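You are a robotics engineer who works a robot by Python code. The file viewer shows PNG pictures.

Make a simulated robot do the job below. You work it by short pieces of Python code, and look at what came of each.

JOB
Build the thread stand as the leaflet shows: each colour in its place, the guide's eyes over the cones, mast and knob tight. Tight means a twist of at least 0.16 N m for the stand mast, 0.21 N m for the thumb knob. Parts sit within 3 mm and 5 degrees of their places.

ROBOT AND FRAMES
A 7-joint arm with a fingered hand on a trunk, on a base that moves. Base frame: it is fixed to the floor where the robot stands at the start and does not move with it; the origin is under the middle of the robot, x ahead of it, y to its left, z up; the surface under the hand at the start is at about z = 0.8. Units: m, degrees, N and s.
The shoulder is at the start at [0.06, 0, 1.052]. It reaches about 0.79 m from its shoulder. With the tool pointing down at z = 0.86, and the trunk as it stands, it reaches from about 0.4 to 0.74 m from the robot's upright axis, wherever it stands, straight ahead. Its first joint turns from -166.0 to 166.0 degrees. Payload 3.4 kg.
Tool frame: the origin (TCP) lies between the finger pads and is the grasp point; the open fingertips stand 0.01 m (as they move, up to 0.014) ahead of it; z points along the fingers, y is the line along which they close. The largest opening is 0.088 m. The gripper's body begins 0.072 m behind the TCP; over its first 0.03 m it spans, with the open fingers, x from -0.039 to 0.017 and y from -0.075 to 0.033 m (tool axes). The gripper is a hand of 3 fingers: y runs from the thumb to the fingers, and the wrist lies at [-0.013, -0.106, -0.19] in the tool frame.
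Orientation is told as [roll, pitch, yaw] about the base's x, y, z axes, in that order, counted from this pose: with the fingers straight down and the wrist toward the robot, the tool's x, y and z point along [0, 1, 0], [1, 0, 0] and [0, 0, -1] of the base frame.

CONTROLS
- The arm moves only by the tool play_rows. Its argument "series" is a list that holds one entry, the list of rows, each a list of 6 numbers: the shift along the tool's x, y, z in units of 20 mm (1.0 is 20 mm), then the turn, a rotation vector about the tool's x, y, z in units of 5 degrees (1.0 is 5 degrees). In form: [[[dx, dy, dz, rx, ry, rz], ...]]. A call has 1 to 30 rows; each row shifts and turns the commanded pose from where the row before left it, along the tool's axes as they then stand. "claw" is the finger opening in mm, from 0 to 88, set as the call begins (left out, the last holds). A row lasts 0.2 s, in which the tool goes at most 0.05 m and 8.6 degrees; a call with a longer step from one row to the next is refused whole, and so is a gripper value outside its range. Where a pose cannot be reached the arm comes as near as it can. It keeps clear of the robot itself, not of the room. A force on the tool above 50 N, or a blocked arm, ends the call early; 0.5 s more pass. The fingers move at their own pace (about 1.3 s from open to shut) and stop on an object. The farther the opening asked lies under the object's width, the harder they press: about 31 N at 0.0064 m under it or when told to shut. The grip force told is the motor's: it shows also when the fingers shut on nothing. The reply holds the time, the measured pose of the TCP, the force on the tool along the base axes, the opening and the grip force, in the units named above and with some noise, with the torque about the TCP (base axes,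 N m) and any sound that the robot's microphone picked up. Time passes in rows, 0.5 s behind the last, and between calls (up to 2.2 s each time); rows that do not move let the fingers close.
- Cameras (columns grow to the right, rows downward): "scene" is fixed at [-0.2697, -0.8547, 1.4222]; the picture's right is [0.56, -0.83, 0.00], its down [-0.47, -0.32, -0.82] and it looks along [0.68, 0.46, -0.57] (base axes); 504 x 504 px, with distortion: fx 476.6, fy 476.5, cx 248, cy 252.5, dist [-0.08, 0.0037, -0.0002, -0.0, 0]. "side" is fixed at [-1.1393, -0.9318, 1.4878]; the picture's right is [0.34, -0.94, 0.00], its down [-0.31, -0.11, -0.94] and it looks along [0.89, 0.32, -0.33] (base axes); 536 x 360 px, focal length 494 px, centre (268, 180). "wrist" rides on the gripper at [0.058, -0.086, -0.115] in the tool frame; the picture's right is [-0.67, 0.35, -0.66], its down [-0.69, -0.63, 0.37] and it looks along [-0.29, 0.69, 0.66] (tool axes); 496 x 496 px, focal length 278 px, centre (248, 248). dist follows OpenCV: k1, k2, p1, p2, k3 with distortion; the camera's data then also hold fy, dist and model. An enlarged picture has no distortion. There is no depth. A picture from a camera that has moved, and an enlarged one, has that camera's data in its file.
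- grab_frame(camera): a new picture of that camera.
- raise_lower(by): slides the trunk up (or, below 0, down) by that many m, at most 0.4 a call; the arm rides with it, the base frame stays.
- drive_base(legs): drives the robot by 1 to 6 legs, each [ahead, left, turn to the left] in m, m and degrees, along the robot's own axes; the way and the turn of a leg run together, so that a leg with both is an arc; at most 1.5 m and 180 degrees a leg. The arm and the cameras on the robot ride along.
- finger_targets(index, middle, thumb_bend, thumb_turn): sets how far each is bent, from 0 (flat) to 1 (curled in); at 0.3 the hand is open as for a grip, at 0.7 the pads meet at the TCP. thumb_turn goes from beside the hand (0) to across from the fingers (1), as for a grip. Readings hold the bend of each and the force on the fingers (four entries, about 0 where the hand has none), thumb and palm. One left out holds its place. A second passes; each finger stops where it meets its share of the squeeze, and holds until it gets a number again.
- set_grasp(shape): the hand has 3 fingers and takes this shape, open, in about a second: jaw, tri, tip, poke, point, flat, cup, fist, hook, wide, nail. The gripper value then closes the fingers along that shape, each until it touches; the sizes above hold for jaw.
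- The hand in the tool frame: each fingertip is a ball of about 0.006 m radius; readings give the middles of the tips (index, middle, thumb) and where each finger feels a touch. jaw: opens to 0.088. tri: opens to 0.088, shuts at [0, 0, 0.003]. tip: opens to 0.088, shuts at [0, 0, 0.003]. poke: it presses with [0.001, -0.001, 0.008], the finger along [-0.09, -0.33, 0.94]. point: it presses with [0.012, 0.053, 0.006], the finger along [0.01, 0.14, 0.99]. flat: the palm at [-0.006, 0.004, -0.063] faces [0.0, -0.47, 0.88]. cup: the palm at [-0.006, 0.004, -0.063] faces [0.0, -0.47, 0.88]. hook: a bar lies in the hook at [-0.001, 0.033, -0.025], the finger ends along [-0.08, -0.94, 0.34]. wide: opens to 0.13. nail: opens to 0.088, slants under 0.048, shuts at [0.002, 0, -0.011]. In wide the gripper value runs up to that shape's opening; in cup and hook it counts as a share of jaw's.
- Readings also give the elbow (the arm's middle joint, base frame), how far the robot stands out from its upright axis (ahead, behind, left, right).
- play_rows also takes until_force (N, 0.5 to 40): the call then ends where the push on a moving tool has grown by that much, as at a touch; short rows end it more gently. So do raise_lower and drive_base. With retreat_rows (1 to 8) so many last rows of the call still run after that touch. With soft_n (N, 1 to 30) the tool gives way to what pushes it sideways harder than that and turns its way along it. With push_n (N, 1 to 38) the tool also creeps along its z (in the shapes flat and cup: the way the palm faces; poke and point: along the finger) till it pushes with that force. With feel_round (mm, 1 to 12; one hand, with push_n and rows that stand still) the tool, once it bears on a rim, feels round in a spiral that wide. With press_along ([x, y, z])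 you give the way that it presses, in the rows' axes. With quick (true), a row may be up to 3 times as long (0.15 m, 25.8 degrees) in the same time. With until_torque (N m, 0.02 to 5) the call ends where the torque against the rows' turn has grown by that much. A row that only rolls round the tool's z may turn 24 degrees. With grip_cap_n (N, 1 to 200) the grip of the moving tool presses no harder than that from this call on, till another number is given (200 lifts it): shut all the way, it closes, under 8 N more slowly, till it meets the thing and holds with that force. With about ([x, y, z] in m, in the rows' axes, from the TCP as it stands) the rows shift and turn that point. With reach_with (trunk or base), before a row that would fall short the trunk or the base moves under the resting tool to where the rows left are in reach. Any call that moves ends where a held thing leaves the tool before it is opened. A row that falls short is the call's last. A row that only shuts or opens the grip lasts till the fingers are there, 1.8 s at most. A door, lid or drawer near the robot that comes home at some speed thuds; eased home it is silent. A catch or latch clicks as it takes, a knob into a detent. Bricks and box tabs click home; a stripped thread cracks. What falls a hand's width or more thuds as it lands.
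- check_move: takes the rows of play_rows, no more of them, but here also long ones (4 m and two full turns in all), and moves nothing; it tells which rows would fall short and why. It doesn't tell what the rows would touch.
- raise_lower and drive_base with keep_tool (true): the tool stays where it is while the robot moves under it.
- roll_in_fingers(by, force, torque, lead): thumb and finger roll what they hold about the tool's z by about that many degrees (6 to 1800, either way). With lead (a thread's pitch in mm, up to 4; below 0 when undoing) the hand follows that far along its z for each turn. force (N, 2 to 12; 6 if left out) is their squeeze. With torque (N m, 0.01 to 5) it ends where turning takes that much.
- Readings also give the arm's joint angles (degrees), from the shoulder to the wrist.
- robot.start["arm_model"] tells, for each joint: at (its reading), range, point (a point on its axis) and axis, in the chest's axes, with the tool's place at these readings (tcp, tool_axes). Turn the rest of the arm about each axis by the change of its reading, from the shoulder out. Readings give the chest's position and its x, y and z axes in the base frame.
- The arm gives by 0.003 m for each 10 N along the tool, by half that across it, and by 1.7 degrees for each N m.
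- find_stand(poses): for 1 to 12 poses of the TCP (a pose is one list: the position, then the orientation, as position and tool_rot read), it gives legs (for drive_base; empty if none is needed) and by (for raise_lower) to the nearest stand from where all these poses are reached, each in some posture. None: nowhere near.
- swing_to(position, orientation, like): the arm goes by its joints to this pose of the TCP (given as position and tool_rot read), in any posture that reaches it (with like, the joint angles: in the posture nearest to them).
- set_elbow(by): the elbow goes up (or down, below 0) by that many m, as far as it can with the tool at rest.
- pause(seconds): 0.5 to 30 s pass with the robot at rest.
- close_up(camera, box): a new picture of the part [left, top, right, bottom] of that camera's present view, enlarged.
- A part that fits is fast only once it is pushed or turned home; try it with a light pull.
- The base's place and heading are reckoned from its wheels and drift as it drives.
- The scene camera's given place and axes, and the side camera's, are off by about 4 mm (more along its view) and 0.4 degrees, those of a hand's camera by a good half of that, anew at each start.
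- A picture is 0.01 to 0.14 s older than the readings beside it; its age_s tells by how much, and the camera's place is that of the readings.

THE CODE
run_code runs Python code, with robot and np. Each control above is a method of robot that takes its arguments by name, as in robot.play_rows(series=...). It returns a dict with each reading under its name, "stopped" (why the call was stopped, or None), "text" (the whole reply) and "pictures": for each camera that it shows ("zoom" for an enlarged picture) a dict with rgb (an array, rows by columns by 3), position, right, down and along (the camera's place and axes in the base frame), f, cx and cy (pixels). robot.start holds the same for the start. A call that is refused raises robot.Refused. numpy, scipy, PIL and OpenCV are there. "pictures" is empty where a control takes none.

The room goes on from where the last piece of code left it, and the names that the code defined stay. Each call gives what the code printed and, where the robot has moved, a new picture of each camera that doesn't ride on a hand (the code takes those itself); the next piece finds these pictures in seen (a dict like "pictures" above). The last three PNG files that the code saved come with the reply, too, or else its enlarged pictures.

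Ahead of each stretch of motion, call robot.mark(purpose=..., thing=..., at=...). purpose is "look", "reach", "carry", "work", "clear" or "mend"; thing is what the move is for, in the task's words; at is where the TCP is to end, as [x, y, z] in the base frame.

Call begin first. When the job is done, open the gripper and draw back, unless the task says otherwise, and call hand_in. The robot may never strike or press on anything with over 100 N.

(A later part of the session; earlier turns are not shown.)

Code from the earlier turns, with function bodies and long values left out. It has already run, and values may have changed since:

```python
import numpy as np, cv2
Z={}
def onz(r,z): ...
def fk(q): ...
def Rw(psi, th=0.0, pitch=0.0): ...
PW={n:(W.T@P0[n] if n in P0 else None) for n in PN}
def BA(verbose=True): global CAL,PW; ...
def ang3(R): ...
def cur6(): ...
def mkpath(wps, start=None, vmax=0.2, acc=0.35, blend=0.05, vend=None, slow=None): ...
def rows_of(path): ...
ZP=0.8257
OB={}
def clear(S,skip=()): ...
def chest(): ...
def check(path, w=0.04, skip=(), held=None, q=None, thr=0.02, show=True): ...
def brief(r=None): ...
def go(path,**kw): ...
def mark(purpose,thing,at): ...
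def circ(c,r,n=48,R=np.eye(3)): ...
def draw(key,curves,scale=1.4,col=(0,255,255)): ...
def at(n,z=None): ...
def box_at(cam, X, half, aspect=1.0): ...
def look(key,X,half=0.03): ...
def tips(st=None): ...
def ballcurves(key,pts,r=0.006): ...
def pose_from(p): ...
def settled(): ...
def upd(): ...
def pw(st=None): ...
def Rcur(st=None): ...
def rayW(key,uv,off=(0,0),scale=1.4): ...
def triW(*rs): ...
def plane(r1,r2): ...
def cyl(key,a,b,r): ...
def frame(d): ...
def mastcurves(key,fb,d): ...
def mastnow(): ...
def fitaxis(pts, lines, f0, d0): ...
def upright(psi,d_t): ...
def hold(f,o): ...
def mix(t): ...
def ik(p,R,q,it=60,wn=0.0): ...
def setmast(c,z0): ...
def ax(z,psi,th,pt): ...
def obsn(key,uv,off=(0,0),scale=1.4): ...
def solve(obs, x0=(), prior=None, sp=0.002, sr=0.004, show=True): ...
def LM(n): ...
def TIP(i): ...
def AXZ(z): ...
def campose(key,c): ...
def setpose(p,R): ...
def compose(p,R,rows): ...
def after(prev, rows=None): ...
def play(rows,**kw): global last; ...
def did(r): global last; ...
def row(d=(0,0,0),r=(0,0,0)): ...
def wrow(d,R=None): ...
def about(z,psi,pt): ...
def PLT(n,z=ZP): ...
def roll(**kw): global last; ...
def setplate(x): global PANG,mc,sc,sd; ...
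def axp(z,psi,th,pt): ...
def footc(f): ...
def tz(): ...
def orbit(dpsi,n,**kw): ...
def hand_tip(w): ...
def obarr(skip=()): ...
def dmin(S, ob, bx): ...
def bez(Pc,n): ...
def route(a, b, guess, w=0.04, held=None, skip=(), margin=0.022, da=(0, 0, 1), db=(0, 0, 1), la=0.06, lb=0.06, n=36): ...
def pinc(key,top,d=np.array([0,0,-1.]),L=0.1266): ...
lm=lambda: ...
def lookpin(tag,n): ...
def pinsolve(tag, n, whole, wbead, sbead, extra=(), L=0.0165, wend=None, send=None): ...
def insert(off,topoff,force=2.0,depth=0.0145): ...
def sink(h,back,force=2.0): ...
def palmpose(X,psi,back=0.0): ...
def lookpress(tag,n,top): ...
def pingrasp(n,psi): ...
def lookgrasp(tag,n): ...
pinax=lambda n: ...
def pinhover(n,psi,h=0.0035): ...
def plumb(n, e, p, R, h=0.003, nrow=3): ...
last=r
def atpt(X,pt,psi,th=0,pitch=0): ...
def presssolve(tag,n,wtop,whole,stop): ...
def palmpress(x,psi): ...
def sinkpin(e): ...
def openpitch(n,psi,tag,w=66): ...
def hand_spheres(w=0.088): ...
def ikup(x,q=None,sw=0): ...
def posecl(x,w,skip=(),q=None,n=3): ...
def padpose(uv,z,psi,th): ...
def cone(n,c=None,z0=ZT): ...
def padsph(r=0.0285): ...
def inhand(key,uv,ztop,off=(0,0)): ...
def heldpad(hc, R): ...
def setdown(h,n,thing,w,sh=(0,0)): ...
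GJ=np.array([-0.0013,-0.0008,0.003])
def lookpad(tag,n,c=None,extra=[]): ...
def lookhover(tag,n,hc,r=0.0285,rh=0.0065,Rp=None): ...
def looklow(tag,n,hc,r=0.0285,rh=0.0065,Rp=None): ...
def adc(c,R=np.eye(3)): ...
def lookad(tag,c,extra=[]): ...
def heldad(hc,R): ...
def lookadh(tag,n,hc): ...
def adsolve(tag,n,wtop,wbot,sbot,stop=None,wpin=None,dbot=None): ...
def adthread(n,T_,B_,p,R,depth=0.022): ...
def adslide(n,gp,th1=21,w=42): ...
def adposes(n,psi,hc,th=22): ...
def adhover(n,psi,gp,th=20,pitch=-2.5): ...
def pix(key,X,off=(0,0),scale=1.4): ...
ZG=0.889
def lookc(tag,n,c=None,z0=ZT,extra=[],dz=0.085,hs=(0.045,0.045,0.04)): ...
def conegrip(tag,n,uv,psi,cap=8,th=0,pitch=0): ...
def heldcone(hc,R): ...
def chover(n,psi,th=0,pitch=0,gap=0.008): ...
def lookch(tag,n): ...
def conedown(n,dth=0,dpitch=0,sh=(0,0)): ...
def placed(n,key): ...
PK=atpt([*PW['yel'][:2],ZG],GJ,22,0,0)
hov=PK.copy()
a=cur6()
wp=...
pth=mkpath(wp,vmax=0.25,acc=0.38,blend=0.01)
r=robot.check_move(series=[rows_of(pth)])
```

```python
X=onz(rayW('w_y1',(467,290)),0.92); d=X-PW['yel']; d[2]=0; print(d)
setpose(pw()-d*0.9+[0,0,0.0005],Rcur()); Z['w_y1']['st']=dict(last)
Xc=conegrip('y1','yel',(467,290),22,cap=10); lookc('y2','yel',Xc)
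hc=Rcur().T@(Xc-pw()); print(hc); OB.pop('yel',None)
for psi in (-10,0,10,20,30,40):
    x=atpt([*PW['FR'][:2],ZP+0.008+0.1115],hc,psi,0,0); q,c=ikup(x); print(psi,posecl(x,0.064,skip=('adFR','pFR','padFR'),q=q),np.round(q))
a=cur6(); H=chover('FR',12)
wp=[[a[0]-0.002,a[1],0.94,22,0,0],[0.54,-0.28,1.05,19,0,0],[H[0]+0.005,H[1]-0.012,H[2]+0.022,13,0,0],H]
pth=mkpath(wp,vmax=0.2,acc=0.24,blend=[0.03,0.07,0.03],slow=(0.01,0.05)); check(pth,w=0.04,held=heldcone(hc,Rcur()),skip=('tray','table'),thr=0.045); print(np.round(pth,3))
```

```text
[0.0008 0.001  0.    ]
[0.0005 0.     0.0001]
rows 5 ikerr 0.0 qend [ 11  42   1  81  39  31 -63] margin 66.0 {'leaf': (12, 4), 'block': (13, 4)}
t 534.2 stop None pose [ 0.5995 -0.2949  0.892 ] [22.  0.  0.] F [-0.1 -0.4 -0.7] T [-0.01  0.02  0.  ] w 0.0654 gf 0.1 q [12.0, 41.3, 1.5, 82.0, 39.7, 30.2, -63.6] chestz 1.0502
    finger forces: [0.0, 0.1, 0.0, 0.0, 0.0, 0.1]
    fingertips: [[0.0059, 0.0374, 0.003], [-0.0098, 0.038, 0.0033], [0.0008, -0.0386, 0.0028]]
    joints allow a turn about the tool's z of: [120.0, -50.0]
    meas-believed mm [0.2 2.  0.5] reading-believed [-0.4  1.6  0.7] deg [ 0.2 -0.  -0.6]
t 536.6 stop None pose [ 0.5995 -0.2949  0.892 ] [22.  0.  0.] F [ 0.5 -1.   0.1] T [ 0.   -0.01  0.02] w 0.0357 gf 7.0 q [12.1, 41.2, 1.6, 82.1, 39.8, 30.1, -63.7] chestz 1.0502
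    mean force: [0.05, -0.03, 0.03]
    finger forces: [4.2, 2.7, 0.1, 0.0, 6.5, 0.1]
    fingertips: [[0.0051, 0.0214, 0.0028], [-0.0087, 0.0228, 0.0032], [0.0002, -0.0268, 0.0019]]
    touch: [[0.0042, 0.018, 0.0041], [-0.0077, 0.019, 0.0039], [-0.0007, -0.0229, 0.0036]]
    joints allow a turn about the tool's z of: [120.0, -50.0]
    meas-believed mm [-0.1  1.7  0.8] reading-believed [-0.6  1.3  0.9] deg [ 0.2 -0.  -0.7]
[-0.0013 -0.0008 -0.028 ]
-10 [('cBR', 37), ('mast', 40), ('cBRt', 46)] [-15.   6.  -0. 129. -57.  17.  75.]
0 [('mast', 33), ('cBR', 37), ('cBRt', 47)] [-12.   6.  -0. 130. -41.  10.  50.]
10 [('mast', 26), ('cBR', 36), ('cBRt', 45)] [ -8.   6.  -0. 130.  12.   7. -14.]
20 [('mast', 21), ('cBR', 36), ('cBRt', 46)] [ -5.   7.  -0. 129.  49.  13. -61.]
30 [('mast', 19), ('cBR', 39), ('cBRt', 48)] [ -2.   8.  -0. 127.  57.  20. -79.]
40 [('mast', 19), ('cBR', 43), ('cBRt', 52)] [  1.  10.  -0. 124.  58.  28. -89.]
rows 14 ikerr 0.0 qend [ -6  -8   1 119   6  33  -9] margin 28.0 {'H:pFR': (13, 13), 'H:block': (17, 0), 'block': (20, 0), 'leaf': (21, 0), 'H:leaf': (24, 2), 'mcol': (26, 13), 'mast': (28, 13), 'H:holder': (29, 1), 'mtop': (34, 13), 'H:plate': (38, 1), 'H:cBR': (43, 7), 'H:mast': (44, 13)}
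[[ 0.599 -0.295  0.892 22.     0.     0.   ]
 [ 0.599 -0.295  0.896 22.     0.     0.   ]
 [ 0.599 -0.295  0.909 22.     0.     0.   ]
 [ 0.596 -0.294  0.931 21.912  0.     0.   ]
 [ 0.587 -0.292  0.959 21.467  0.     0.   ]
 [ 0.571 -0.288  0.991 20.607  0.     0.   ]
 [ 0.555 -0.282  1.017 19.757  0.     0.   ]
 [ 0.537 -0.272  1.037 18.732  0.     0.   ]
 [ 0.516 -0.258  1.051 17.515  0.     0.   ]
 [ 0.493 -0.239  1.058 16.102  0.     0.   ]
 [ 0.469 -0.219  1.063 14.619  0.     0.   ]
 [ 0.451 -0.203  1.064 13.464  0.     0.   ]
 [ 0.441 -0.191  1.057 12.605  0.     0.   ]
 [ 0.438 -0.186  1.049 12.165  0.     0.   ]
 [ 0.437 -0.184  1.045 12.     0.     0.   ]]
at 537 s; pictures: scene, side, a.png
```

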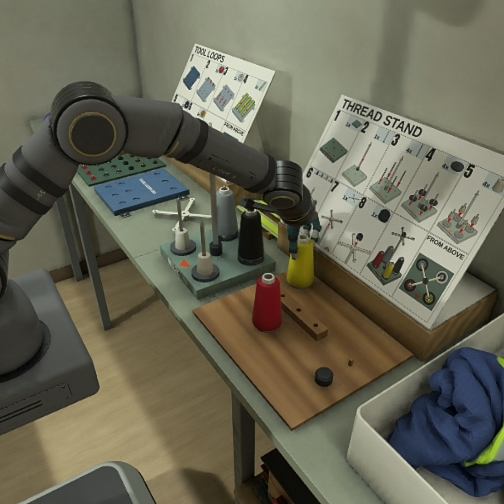

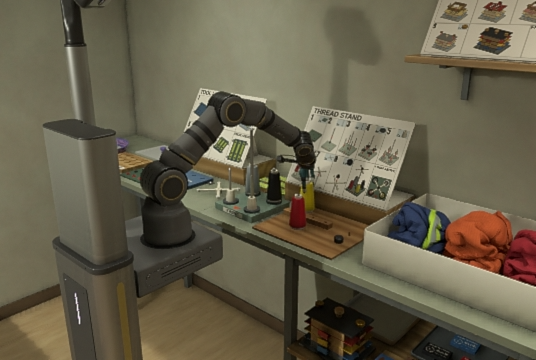

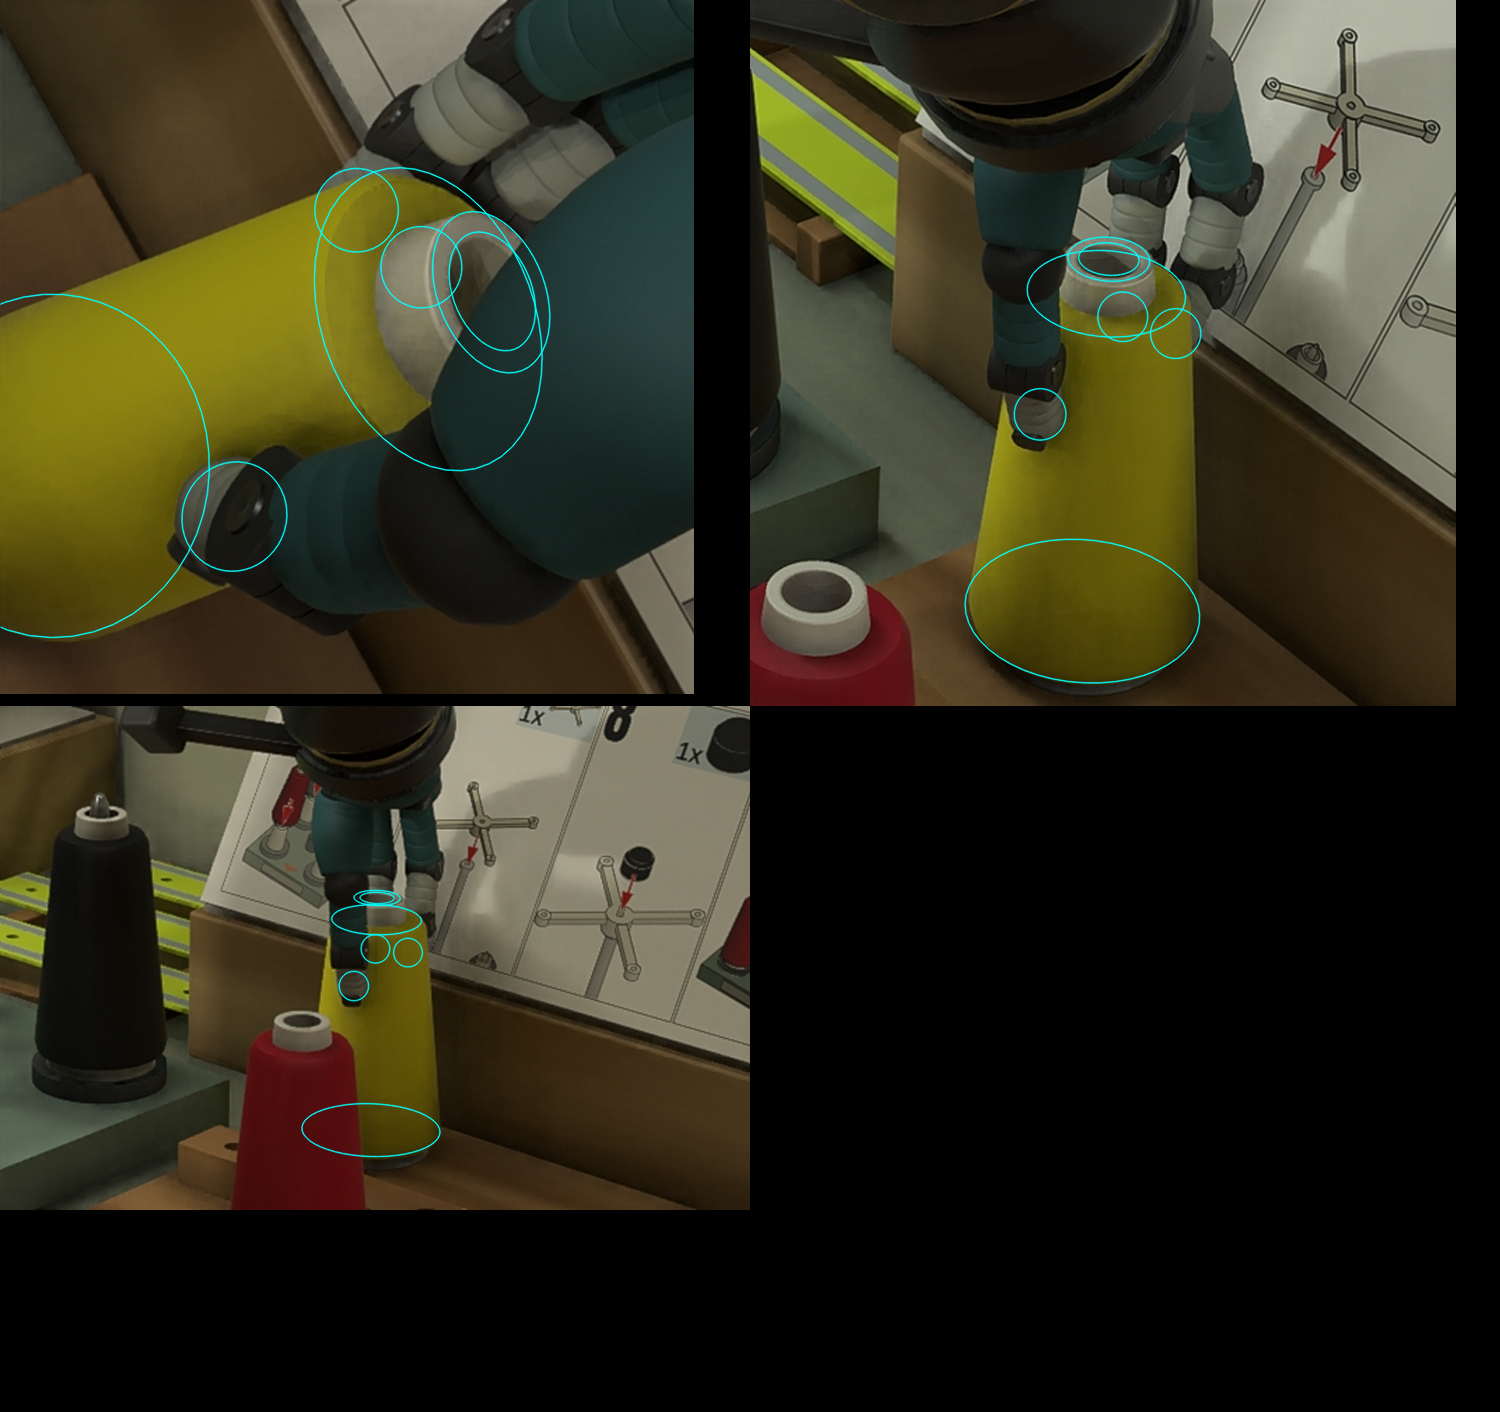

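```python
H=chover('FR',8)
wp=[[a[0]-0.002,a[1],0.94,22,0,0],[0.54,-0.275,1.05,17,0,0],[H[0]+0.005,H[1]-0.012,H[2]+0.022,9,0,0],H]
pth=mkpath(wp,vmax=0.2,acc=0.24,blend=[0.03,0.07,0.03],slow=(0.01,0.05)); q=check(pth,w=0.04,held=heldcone(hc,Rcur()),skip=('tray','table'),thr=0.045)
lo=H.copy(); lo[2]=0.917; check(mkpath([lo],start=H,vmax=0.08),w=0.06,skip=('adFR','pFR','padFR'),q=q,thr=0.04)
mark('carry','yellow cone',[*PW['FR'][:2],0.917]); go(pth,claw=0,grip_cap_n=10); lookch('y3','FR')
```

```text
rows 14 ikerr 0.0 qend [ -9  -8   0 119   0  32   1] margin 28.0 {'H:pFR': (13, 13), 'H:block': (17, 0), 'block': (20, 0), 'leaf': (21, 0), 'H:leaf': (24, 2), 'mcol': (28, 13), 'H:holder': (29, 1), 'mast': (30, 13), 'mtop': (36, 13), 'H:plate': (38, 1), 'H:cBR': (41, 7), 'H:mast': (43, 13), 'H:cBRt': (44, 7)}
rows 10 ikerr 0.0 qend [ -9   6   0 130  -1   7   1] margin 17.0 {'mcol': (26, 0), 'mast': (28, 0), 'mtop': (34, 0), 'cBR': (37, 9)}
t 540.0 stop None pose [ 0.4374 -0.1839  1.0455] [8. 0. 0.] F [-0.8  0.  -1. ] T [0.05 0.02 0.01] w 0.0347 gf 9.6 q [-9.7, -8.6, -1.3, 119.2, -0.3, 32.0, 0.2] chestz 1.0501
    finger forces: [5.8, 3.3, 0.0, 0.0, 8.5, 0.0]
    fingertips: [[0.0057, 0.022, 0.0029], [-0.0105, 0.0231, 0.0024], [0.0002, -0.0268, 0.0019]]
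    touch: [[0.0056, 0.0183, 0.0032], [-0.0074, 0.0194, 0.004], [-0.0014, -0.0236, 0.0029]]
    joints allow a turn about the tool's z of: [140.0, -140.0]
    meas-believed mm [-3.9  0.3  0.8] reading-believed [-2.9  0.7 -0.4] deg [ 0.4 -0.1 -0.4]
at 540 s; pictures: scene, side, a.png
```

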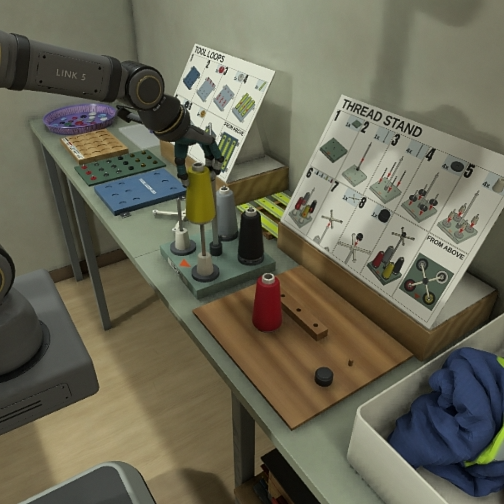

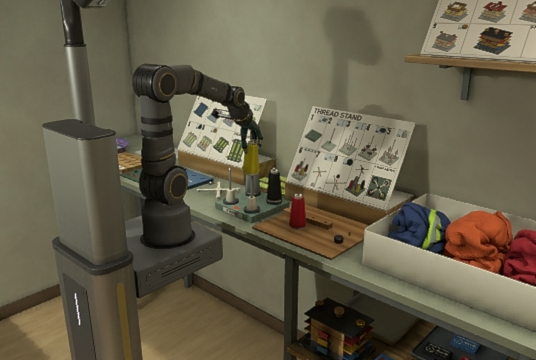

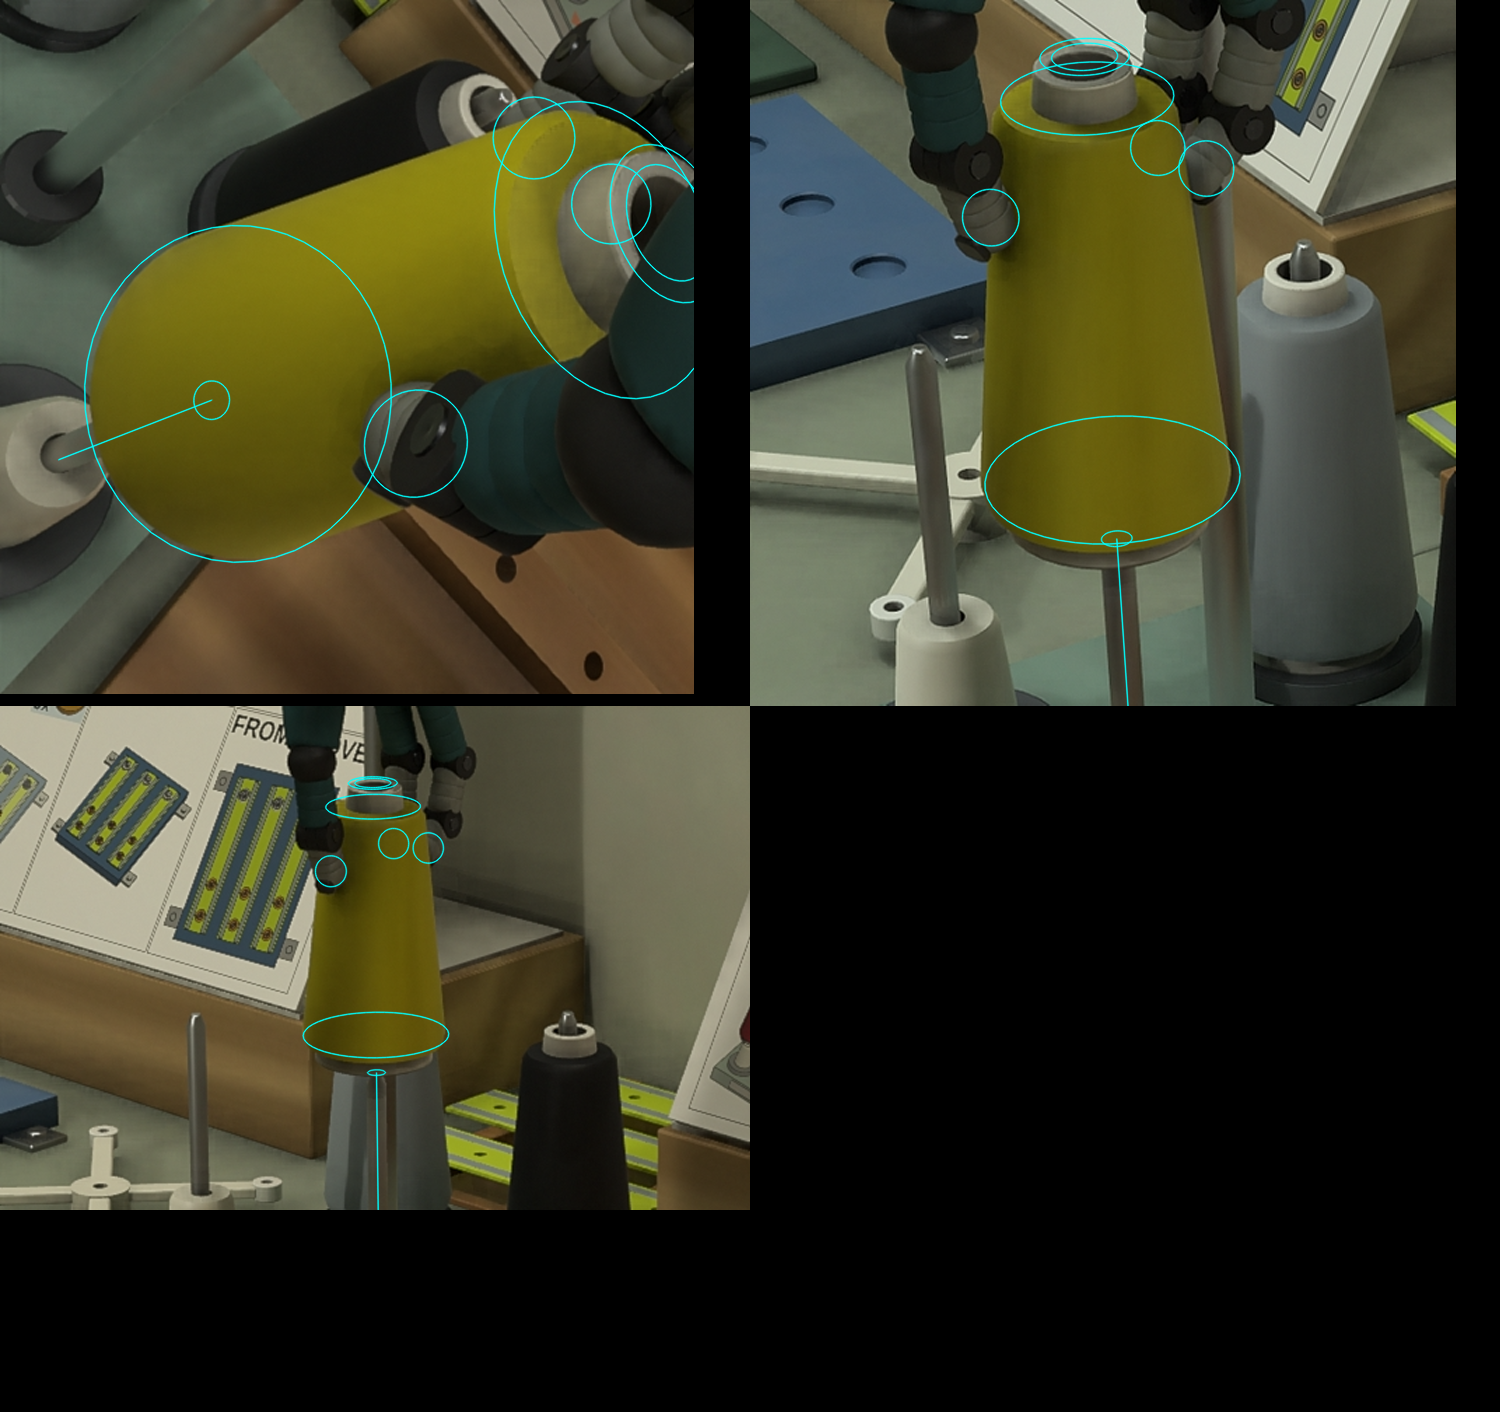

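```python
print(cur6(),last['time'] if 'time' in last else None,hc,last['stopped'])
print([k for k in last.keys()])
```

```text
[ 0.4374 -0.1839  1.0455  8.      0.      0.    ] None [-0.0013 -0.0008 -0.028 ] None
['stopped', 'text', 'clock', 'position', 'tool_rot', 'ft_force', 'ft_torque', 'gripper_width', 'gripper_force', 'shape', 'bend', 'finger forces', 'fingertips', 'touch', 'joint angles', 'elbow', "joints allow a turn about the tool's z of", 'trunk travel left (down, up)', 'robot x, y, heading', 'stands out', 'chest position', 'chest axes', 'pictures', 'meas', 'pose']
at 540 s; pictures: none, as the robot has not moved
```

```python
setpose(pw()+[-0.0015,0,0],Rcur())
conedown('FR',sh=(0.0,0.0002))
lookc('y4','FR',PW['FR'],ZP+0.008,dz=0.055,hs=(0.055,0.05,0.045))
```

```text
t 542.8 stop None pose [ 0.4374 -0.1837  0.9315] [8. 0. 0.] F [ 0.4 -0.1 -1.7] T [ 0.02  0.01 -0.01] w 0.0347 gf 10.1 q [-9.6, 3.2, -1.1, 129.8, -0.2, 9.6, 0.3] chestz 1.0501
    finger forces: [5.8, 3.2, 0.1, 0.1, 8.6, 0.0]
    fingertips: [[0.0057, 0.022, 0.0029], [-0.0105, 0.0231, 0.0024], [0.0002, -0.0268, 0.0019]]
    touch: [[0.0055, 0.0172, 0.0033], [-0.0076, 0.0195, 0.0041], [-0.0012, -0.0227, 0.0033]]
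    joints allow a turn about the tool's z of: [0.0, 0.0]
    meas-believed mm [-0.1  0.9 -0.4] reading-believed [0.1 1.8 0. ] deg [ 0.4 -0.1 -0.4]
t 544.7 stop stopped in row 7: the force on the tool changed by as much as was asked; the commanded pose now lies on the row's line, as far along as the tool got pose [ 0.4383 -0.1842  0.9208] [7.9 0.  0.1] F [0.3 0.6 0.2] T [0.01 0.04 0.01] w 0.0328 gf 10.0 q [-9.5, 5.3, -1.0, 130.2, 0.2, 7.2, 0.0] chestz 1.05
    finger forces: [6.1, 4.3, 0.0, 0.1, 9.3, 0.0]
    fingertips: [[0.0045, 0.0209, 0.005], [-0.0091, 0.0216, 0.004], [0.0002, -0.0268, 0.0019]]
    touch: [[0.0026, 0.0177, 0.0042], [-0.0081, 0.018, 0.0043], [-0.0017, -0.0226, 0.0027]]
    joints allow a turn about the tool's z of: [0.0, 0.0]
    stopped in row 7: the force on the tool changed by as much as was asked; the commanded pose now lies on the row's line, as far along as the tool got
    meas-believed mm [-0.1  0.9 -0.4] reading-believed [-1.2  2.7 -1.1] deg [ 0.4 -0.1 -0.4]
down 10.7 top z 0.9488097616697512
at 545 s; pictures: scene, side, a.png
```

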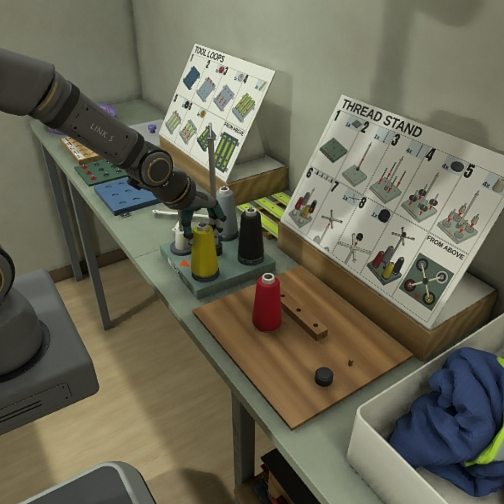

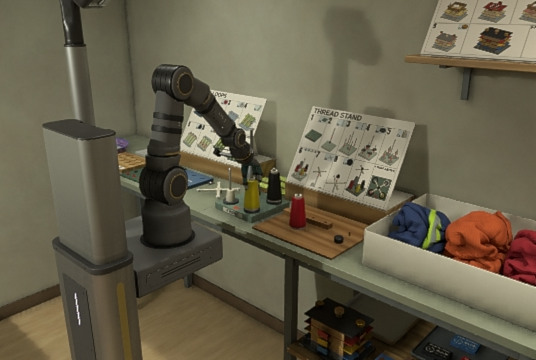

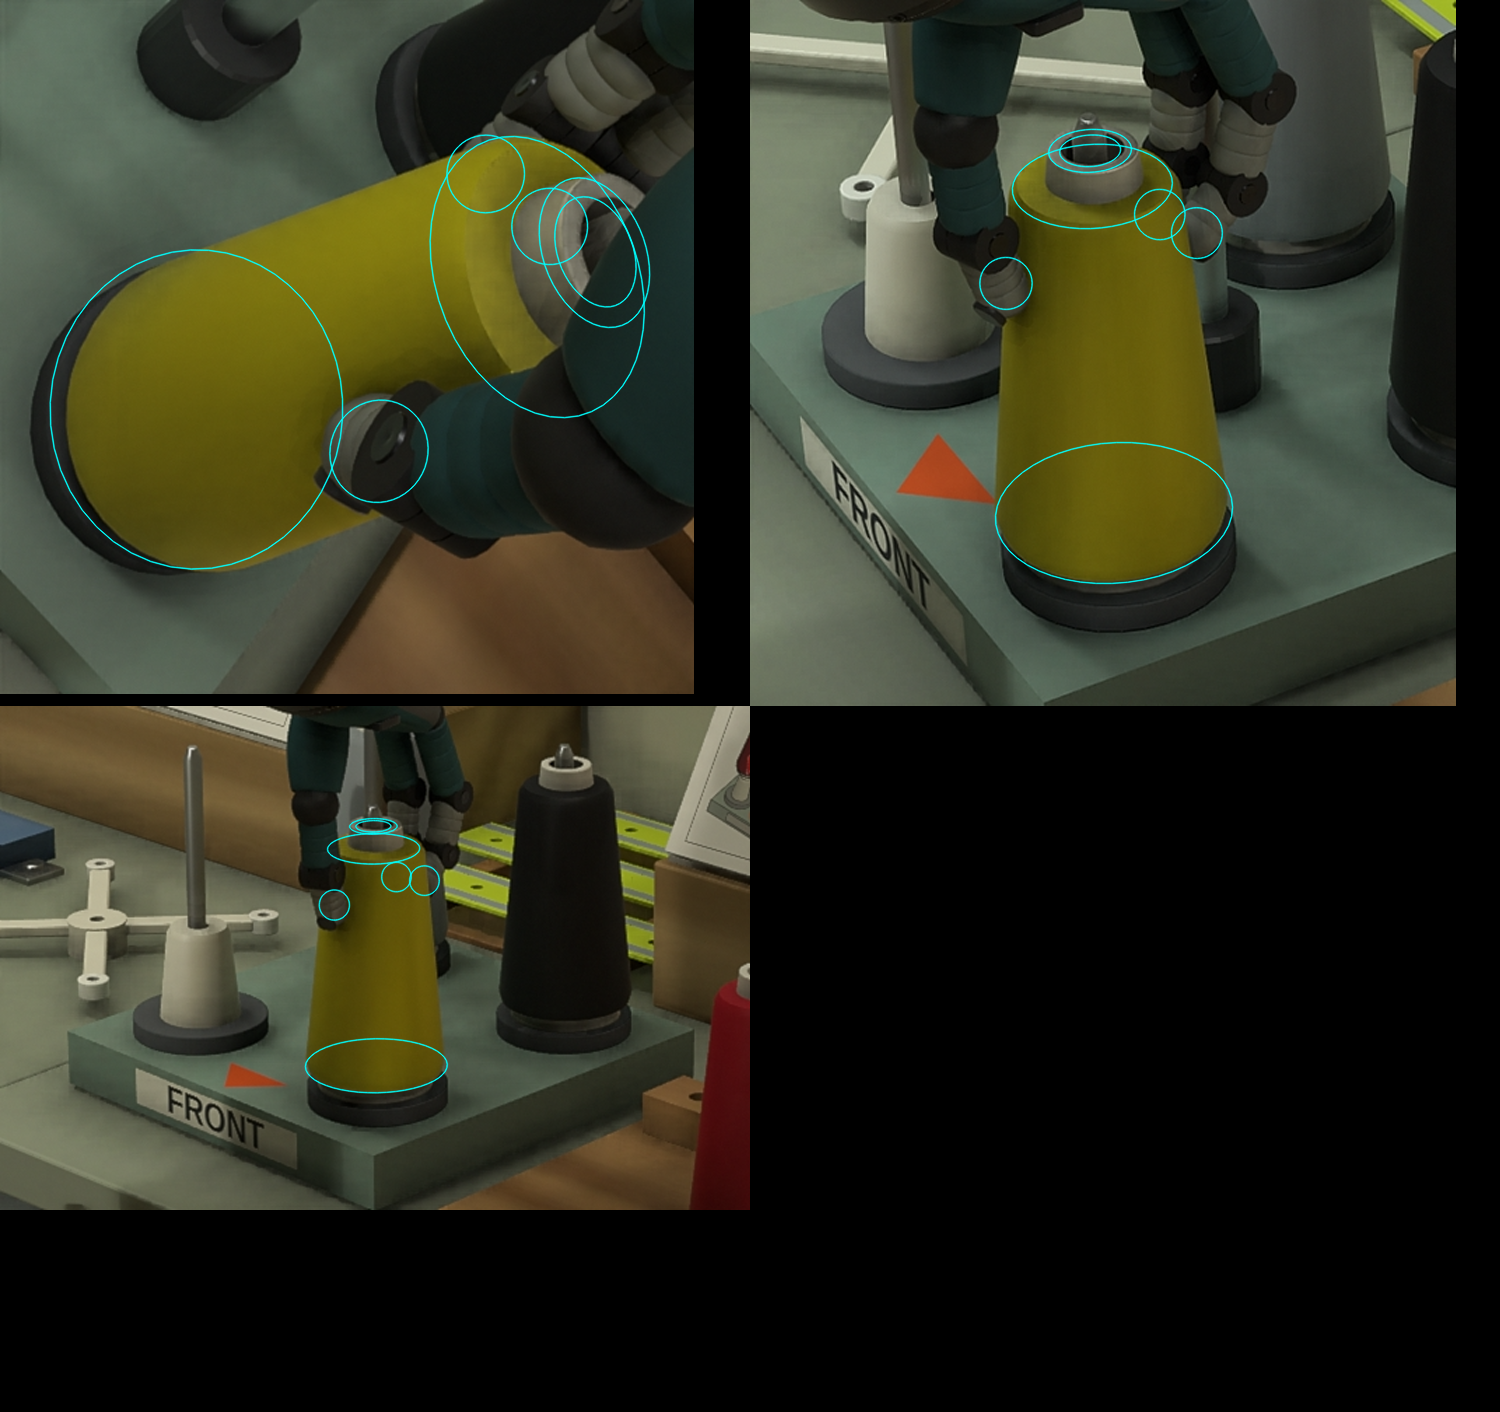

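```python
placed('FR','cFR')
PK=atpt([*PW['red'][:2],ZG],GJ,10,0,0); hov=PK.copy(); hov[2]=0.937
a=cur6()
wp=[[a[0],a[1]-0.002,0.997,8,0,0],[hov[0]-0.003,hov[1]+0.012,0.978,10,0,0],hov]
pth=mkpath(wp,vmax=0.22,acc=0.38,blend=[0.04,0.035]); q=check(pth,w=0.064,skip=('tray','table'),thr=0.035); print(np.round(pth,3))
q=check(mkpath([PK],start=hov),w=0.064,skip=('tray','table','red'),q=q)
for psi in (-60,-45,-30,-15,0,10,20):
    x=atpt([*PW['FL'][:2],ZP+0.008+0.1115],hc,psi,0,0); q_,c=ikup(x); print(psi,posecl(x,0.064,skip=('adFL','pFL','padFL'),q=q_),np.round(q_))
for psiF in (10,0,-15):
  H=chover('FL',psiF)
  wp=[[PK[0],PK[1],0.94,10,0,0],[0.43,-0.30,1.055,10,0,0],[0.405,-0.13,1.065,(10+psiF)/2,0,0],[H[0]-0.004,H[1]-0.002,H[2]+0.02,psiF,0,0],H]
  p2=mkpath(wp,start=PK,vmax=0.2,acc=0.24,blend=[0.03,0.07,0.05,0.02],slow=(0.01,0.05)); q2=check(p2,w=0.04,held=heldcone(hc,Rw(10)),skip=('tray','table','red'),thr=0.04,q=q)
  lo=H.copy(); lo[2]=0.917; check(mkpath([lo],start=H,vmax=0.08),w=0.06,skip=('adFL','pFL','padFL'),q=q2,thr=0.04)
```

```text
rows 11 ikerr 0.0 qend [  9  14 -15 115  53  29 -75] margin 17.0 {'cFR': (4, 0), 'cFRt': (13, 0), 'pFR': (16, 0), 'red': (17, 10), 'mast': (27, 0)}
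[[ 0.438 -0.184  0.921  7.914  0.001  0.059]
 [ 0.438 -0.184  0.927  7.921  0.001  0.054]
 [ 0.438 -0.185  0.947  7.943  0.001  0.039]
 [ 0.439 -0.188  0.974  8.006  0.     0.017]
 [ 0.441 -0.201  0.989  8.172  0.     0.005]
 [ 0.445 -0.224  0.993  8.467  0.     0.   ]
 [ 0.451 -0.261  0.988  8.912  0.     0.   ]
 [ 0.458 -0.3    0.984  9.401  0.     0.   ]
 [ 0.464 -0.333  0.977  9.785  0.     0.   ]
 [ 0.468 -0.352  0.961  9.968  0.     0.   ]
 [ 0.469 -0.359  0.943 10.     0.     0.   ]
 [ 0.47  -0.361  0.937 10.     0.     0.   ]]
rows 4 ikerr 0.0 qend [ 14  20  -9 117  66  24 -89] margin 30.0 {}
-60 [('mast', 19), ('cFR', 39), ('cFRt', 48)] [-38.  30.  -0.  96. -41.  66. 118.]
-45 [('mast', 20), ('cFR', 46), ('cBL', 49)] [-38.  24.  -0. 104. -46.  56. 110.]
-30 [('mast', 17), ('cBL', 41), ('cBLt', 50)] [-36.  20.  -0. 111. -51.  45. 102.]
-15 [('mast', 20), ('cBL', 37), ('cBLt', 46)] [-33.  16.  -0. 116. -55.  33.  91.]
0 [('mast', 28), ('cBL', 38), ('cBLt', 47)] [-30.  13.  -0. 120. -53.  21.  75.]
10 [('mast', 35), ('cBL', 36), ('cBLt', 45)] [-27.  12.  -0. 122. -44.  14.  56.]
20 [('cBL', 36), ('mast', 37), ('cBLt', 46)] [-23.  12.  -0. 122. -11.   9.  14.]
rows 16 ikerr 0.0 qend [ -1   0  25 110 -17  35  27] margin 26.0 {'H:pFL': (13, 15), 'mcol': (19, 12), 'H:holder': (20, 0), 'H:pFR': (23, 9), 'mast': (24, 12), 'mtop': (26, 12), 'H:cFRt': (31, 9), 'H:cFR': (40, 8)}
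rows 10 ikerr 0.0 qend [-11  13  16 122 -53  16  64] margin 25.0 {'mcol': (32, 0), 'mast': (35, 0), 'cBL': (37, 9), 'mtop': (39, 0)}
rows 16 ikerr 0.0 qend [  2   1  32 109 -28  40  46] margin 25.0 {'H:pFL': (13, 15), 'mcol': (18, 12), 'H:holder': (20, 0), 'mast': (23, 12), 'H:pFR': (23, 9), 'mtop': (25, 12), 'H:cFRt': (31, 9), 'H:cFR': (40, 8)}
rows 10 ikerr 0.0 qend [ -6  15  25 120 -63  26  82] margin 27.0 {'mcol': (26, 0), 'mast': (28, 0), 'mtop': (34, 0), 'cBL': (39, 9)}
rows 17 ikerr 0.0 qend [  4   5  39 106 -40  51  70] margin 25.0 {'H:pFL': (13, 16), 'mcol': (18, 13), 'H:holder': (20, 0), 'mast': (22, 14), 'H:pFR': (23, 9), 'mtop': (24, 13), 'H:cFRt': (31, 9), 'H:cFR': (40, 8)}
rows 10 ikerr 0.0 qend [ -5  18  31 116 -66  40  98] margin 31.0 {'mcol': (19, 0), 'mast': (20, 0), 'mtop': (27, 0), 'cBL': (38, 9)}
at 545 s; pictures: none, as the robot has not moved
```

```python
mark('clear','yellow cone',pw()); play([row()],claw=64)
mark('reach','red cone',PK); go(pth); lookc('r1','red')
```

```text
t 546.3 stop None pose [ 0.4383 -0.1842  0.9208] [7.9 0.  0.1] F [-0.9 -0.7 -0.3] T [ 0.02 -0.    0.03] w 0.0654 gf 0.1 q [-9.4, 5.3, -0.9, 130.3, 0.3, 7.0, -0.2] chestz 1.0501
    mean force: [0.0, 0.1, 0.22]
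    finger forces: [0.1, 0.1, 0.0, 0.0, 0.1, 0.0]
    fingertips: [[0.0056, 0.038, 0.0022], [-0.0086, 0.0378, 0.0033], [-0.0002, -0.0386, 0.0026]]
    joints allow a turn about the tool's z of: [0.0, 0.0]
    meas-believed mm [-2.   2.6 -1.5] reading-believed [-1.5  2.5 -1.6] deg [ 0.4 -0.1 -0.5]
t 548.9 stop None pose [ 0.4698 -0.3612  0.937 ] [10.  0.  0.] F [-1.  -0.1  0.7] T [ 0.01  0.03 -0.05] w 0.0654 gf 0.2 q [8.7, 14.4, -14.9, 115.3, 54.4, 28.7, -76.5] chestz 1.0501
    finger forces: [0.0, 0.0, 0.0, 0.0, 0.1, 0.0]
    fingertips: [[0.0056, 0.038, 0.0022], [-0.0086, 0.0378, 0.0033], [-0.0002, -0.0386, 0.0026]]
    joints allow a turn about the tool's z of: [20.0, -150.0]
    meas-believed mm [ 0.2  1.2 -1.8] reading-believed [-0.1  2.1 -2.4] deg [ 0.4  0.2 -0.3]
at 549 s; pictures: scene, side, a.png
```

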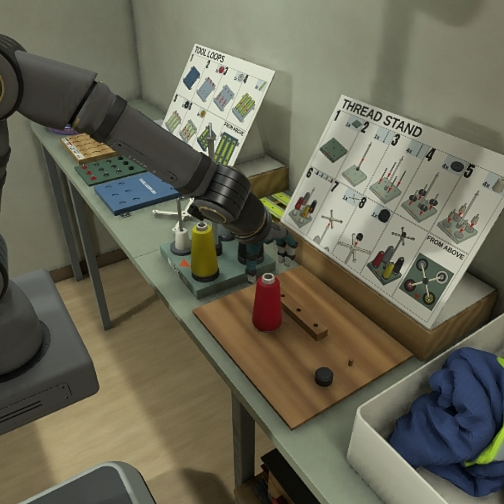

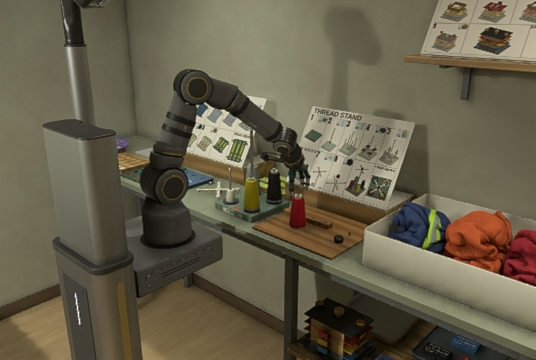

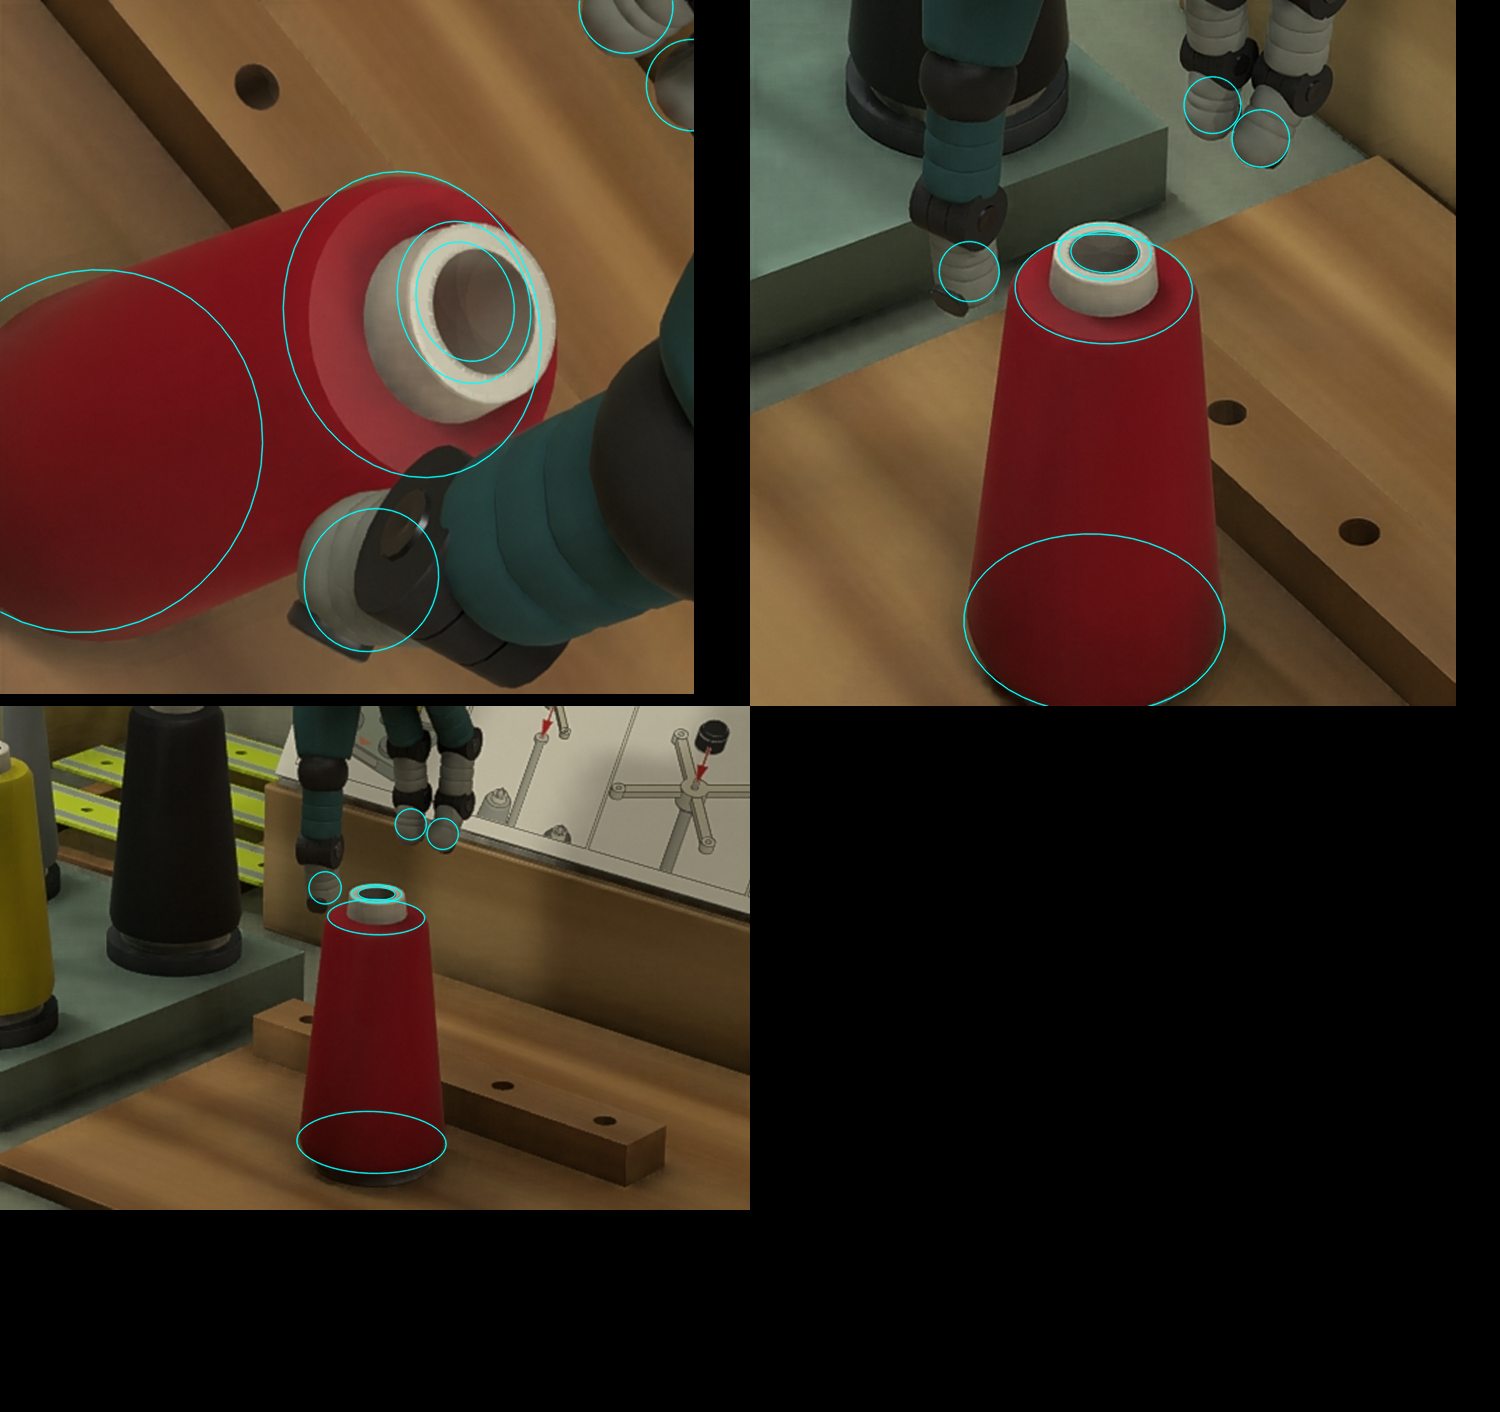

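```python
setpose(pw()+[0,0,-0.002],Rcur()); Z['w_r1']['st']=dict(last)
Xc=conegrip('r1','red',(484,311),10,cap=10); lookc('r2','red',Xc)
hc=Rcur().T@(Xc-pw()); OB.pop('red',None)
a=cur6(); H=chover('FL',8)
wp=[[a[0],a[1],0.94,10,0,0],[0.425,-0.30,1.055,10,0,0],[0.397,-0.125,1.062,9,0,0],[H[0]-0.006,H[1],H[2]+0.018,8,0,0],H]
pth=mkpath(wp,vmax=0.2,acc=0.24,blend=[0.03,0.07,0.04,0.02],slow=(0.01,0.05)); q2=check(pth,w=0.04,held=heldcone(hc,Rcur()),skip=('tray','table'),thr=0.04)
lo=H.copy(); lo[2]=0.917; check(mkpath([lo],start=H,vmax=0.08),w=0.06,skip=('adFL','pFL','padFL'),q=q2,thr=0.04)
r=robot.check_move(series=[rows_of(pth)]); print(r['text'][:100]); print(np.round(pth,3))
```

```text
[-0.0004 -0.0018  0.    ]
rows 5 ikerr 0.0 qend [ 14  20 -10 117  66  24 -89] margin 30.0 {}
t 550.4 stop None pose [ 0.4694 -0.3627  0.892 ] [10.  0.  0.] F [-0.3 -0.6  0.2] T [ 0.01 -0.01  0.01] w 0.0654 gf 0.0 q [13.4, 20.0, -10.3, 116.9, 66.9, 24.8, -90.5] chestz 1.0501
    finger forces: [0.0, 0.0, 0.1, 0.1, 0.0, 0.1]
    fingertips: [[0.0056, 0.038, 0.0022], [-0.0086, 0.0378, 0.0033], [-0.0002, -0.0386, 0.0026]]
    joints allow a turn about the tool's z of: [20.0, -150.0]
    meas-believed mm [-0.5  1.6  0.3] reading-believed [ 0.6  0.9 -0.4] deg [ 0.4  0.1 -0.3]
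t 552.6 stop None pose [ 0.4694 -0.3627  0.892 ] [10.  0.  0.] F [ 0.  -0.3  0.1] T [ 0.01  0.   -0.01] w 0.0351 gf 8.5 q [13.4, 20.0, -10.2, 116.9, 67.0, 24.8, -90.5] chestz 1.0501
    mean force: [0.0, 0.08, 0.22]
    finger forces: [4.1, 2.8, 0.0, 0.0, 6.7, 0.1]
    fingertips: [[0.0051, 0.0216, 0.0033], [-0.0086, 0.0221, 0.0031], [-0.0006, -0.0264, 0.0036]]
    touch: [[0.0034, 0.0192, 0.0039], [-0.0078, 0.018, 0.0042], [-0.0016, -0.0227, 0.0034]]
    joints allow a turn about the tool's z of: [20.0, -150.0]
    meas-believed mm [-0.5  1.7  0.4] reading-believed [ 0.6  0.9 -0.2] deg [ 0.3  0.1 -0.3]
rows 16 ikerr 0.0 qend [  1   0  28 110 -19  36  31] margin 24.0 {'H:pFL': (13, 15), 'H:holder': (20, 0), 'H:pFR': (22, 9), 'mcol': (25, 12), 'mast': (29, 12), 'H:cFRt': (29, 9), 'mtop': (32, 12), 'H:cFR': (39, 8)}
rows 10 ikerr 0.0 qend [ -8  13  20 121 -57  18  69] margin 26.0 {'mcol': (31, 0), 'mast': (34, 0), 'cBL': (37, 9), 'mtop': (38, 0)}
every row is in reach
fingertips at the last pose, as now bent (base frame): [[0.399, -0.238, 1.043]
[[ 0.469 -0.363  0.892 10.     0.     0.   ]
 [ 0.469 -0.363  0.897 10.     0.     0.   ]
 [ 0.469 -0.363  0.911 10.     0.     0.   ]
 [ 0.468 -0.36   0.934 10.     0.     0.   ]
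 [ 0.46  -0.35   0.963 10.     0.     0.   ]
 [ 0.448 -0.332  0.996 10.     0.     0.   ]
 [ 0.436 -0.312  1.024  9.972  0.     0.   ]
 [ 0.426 -0.286  1.044  9.881  0.     0.   ]
 [ 0.418 -0.254  1.055  9.729  0.     0.   ]
 [ 0.412 -0.216  1.058  9.519  0.     0.   ]
 [ 0.405 -0.177  1.06   9.296  0.     0.   ]
 [ 0.402 -0.14   1.061  9.046  0.     0.   ]
 [ 0.409 -0.111  1.062  8.704  0.     0.   ]
 [ 0.423 -0.09   1.063  8.306  0.     0.   ]
 [ 0.434 -0.077  1.059  8.06   0.     0.   ]
 [ 0.439 -0.074  1.05   8.001  0.     0.   ]
 [ 0.441 -0.074  1.045  8.     0.     0.   ]]
at 553 s; pictures: scene, side, a.png
```

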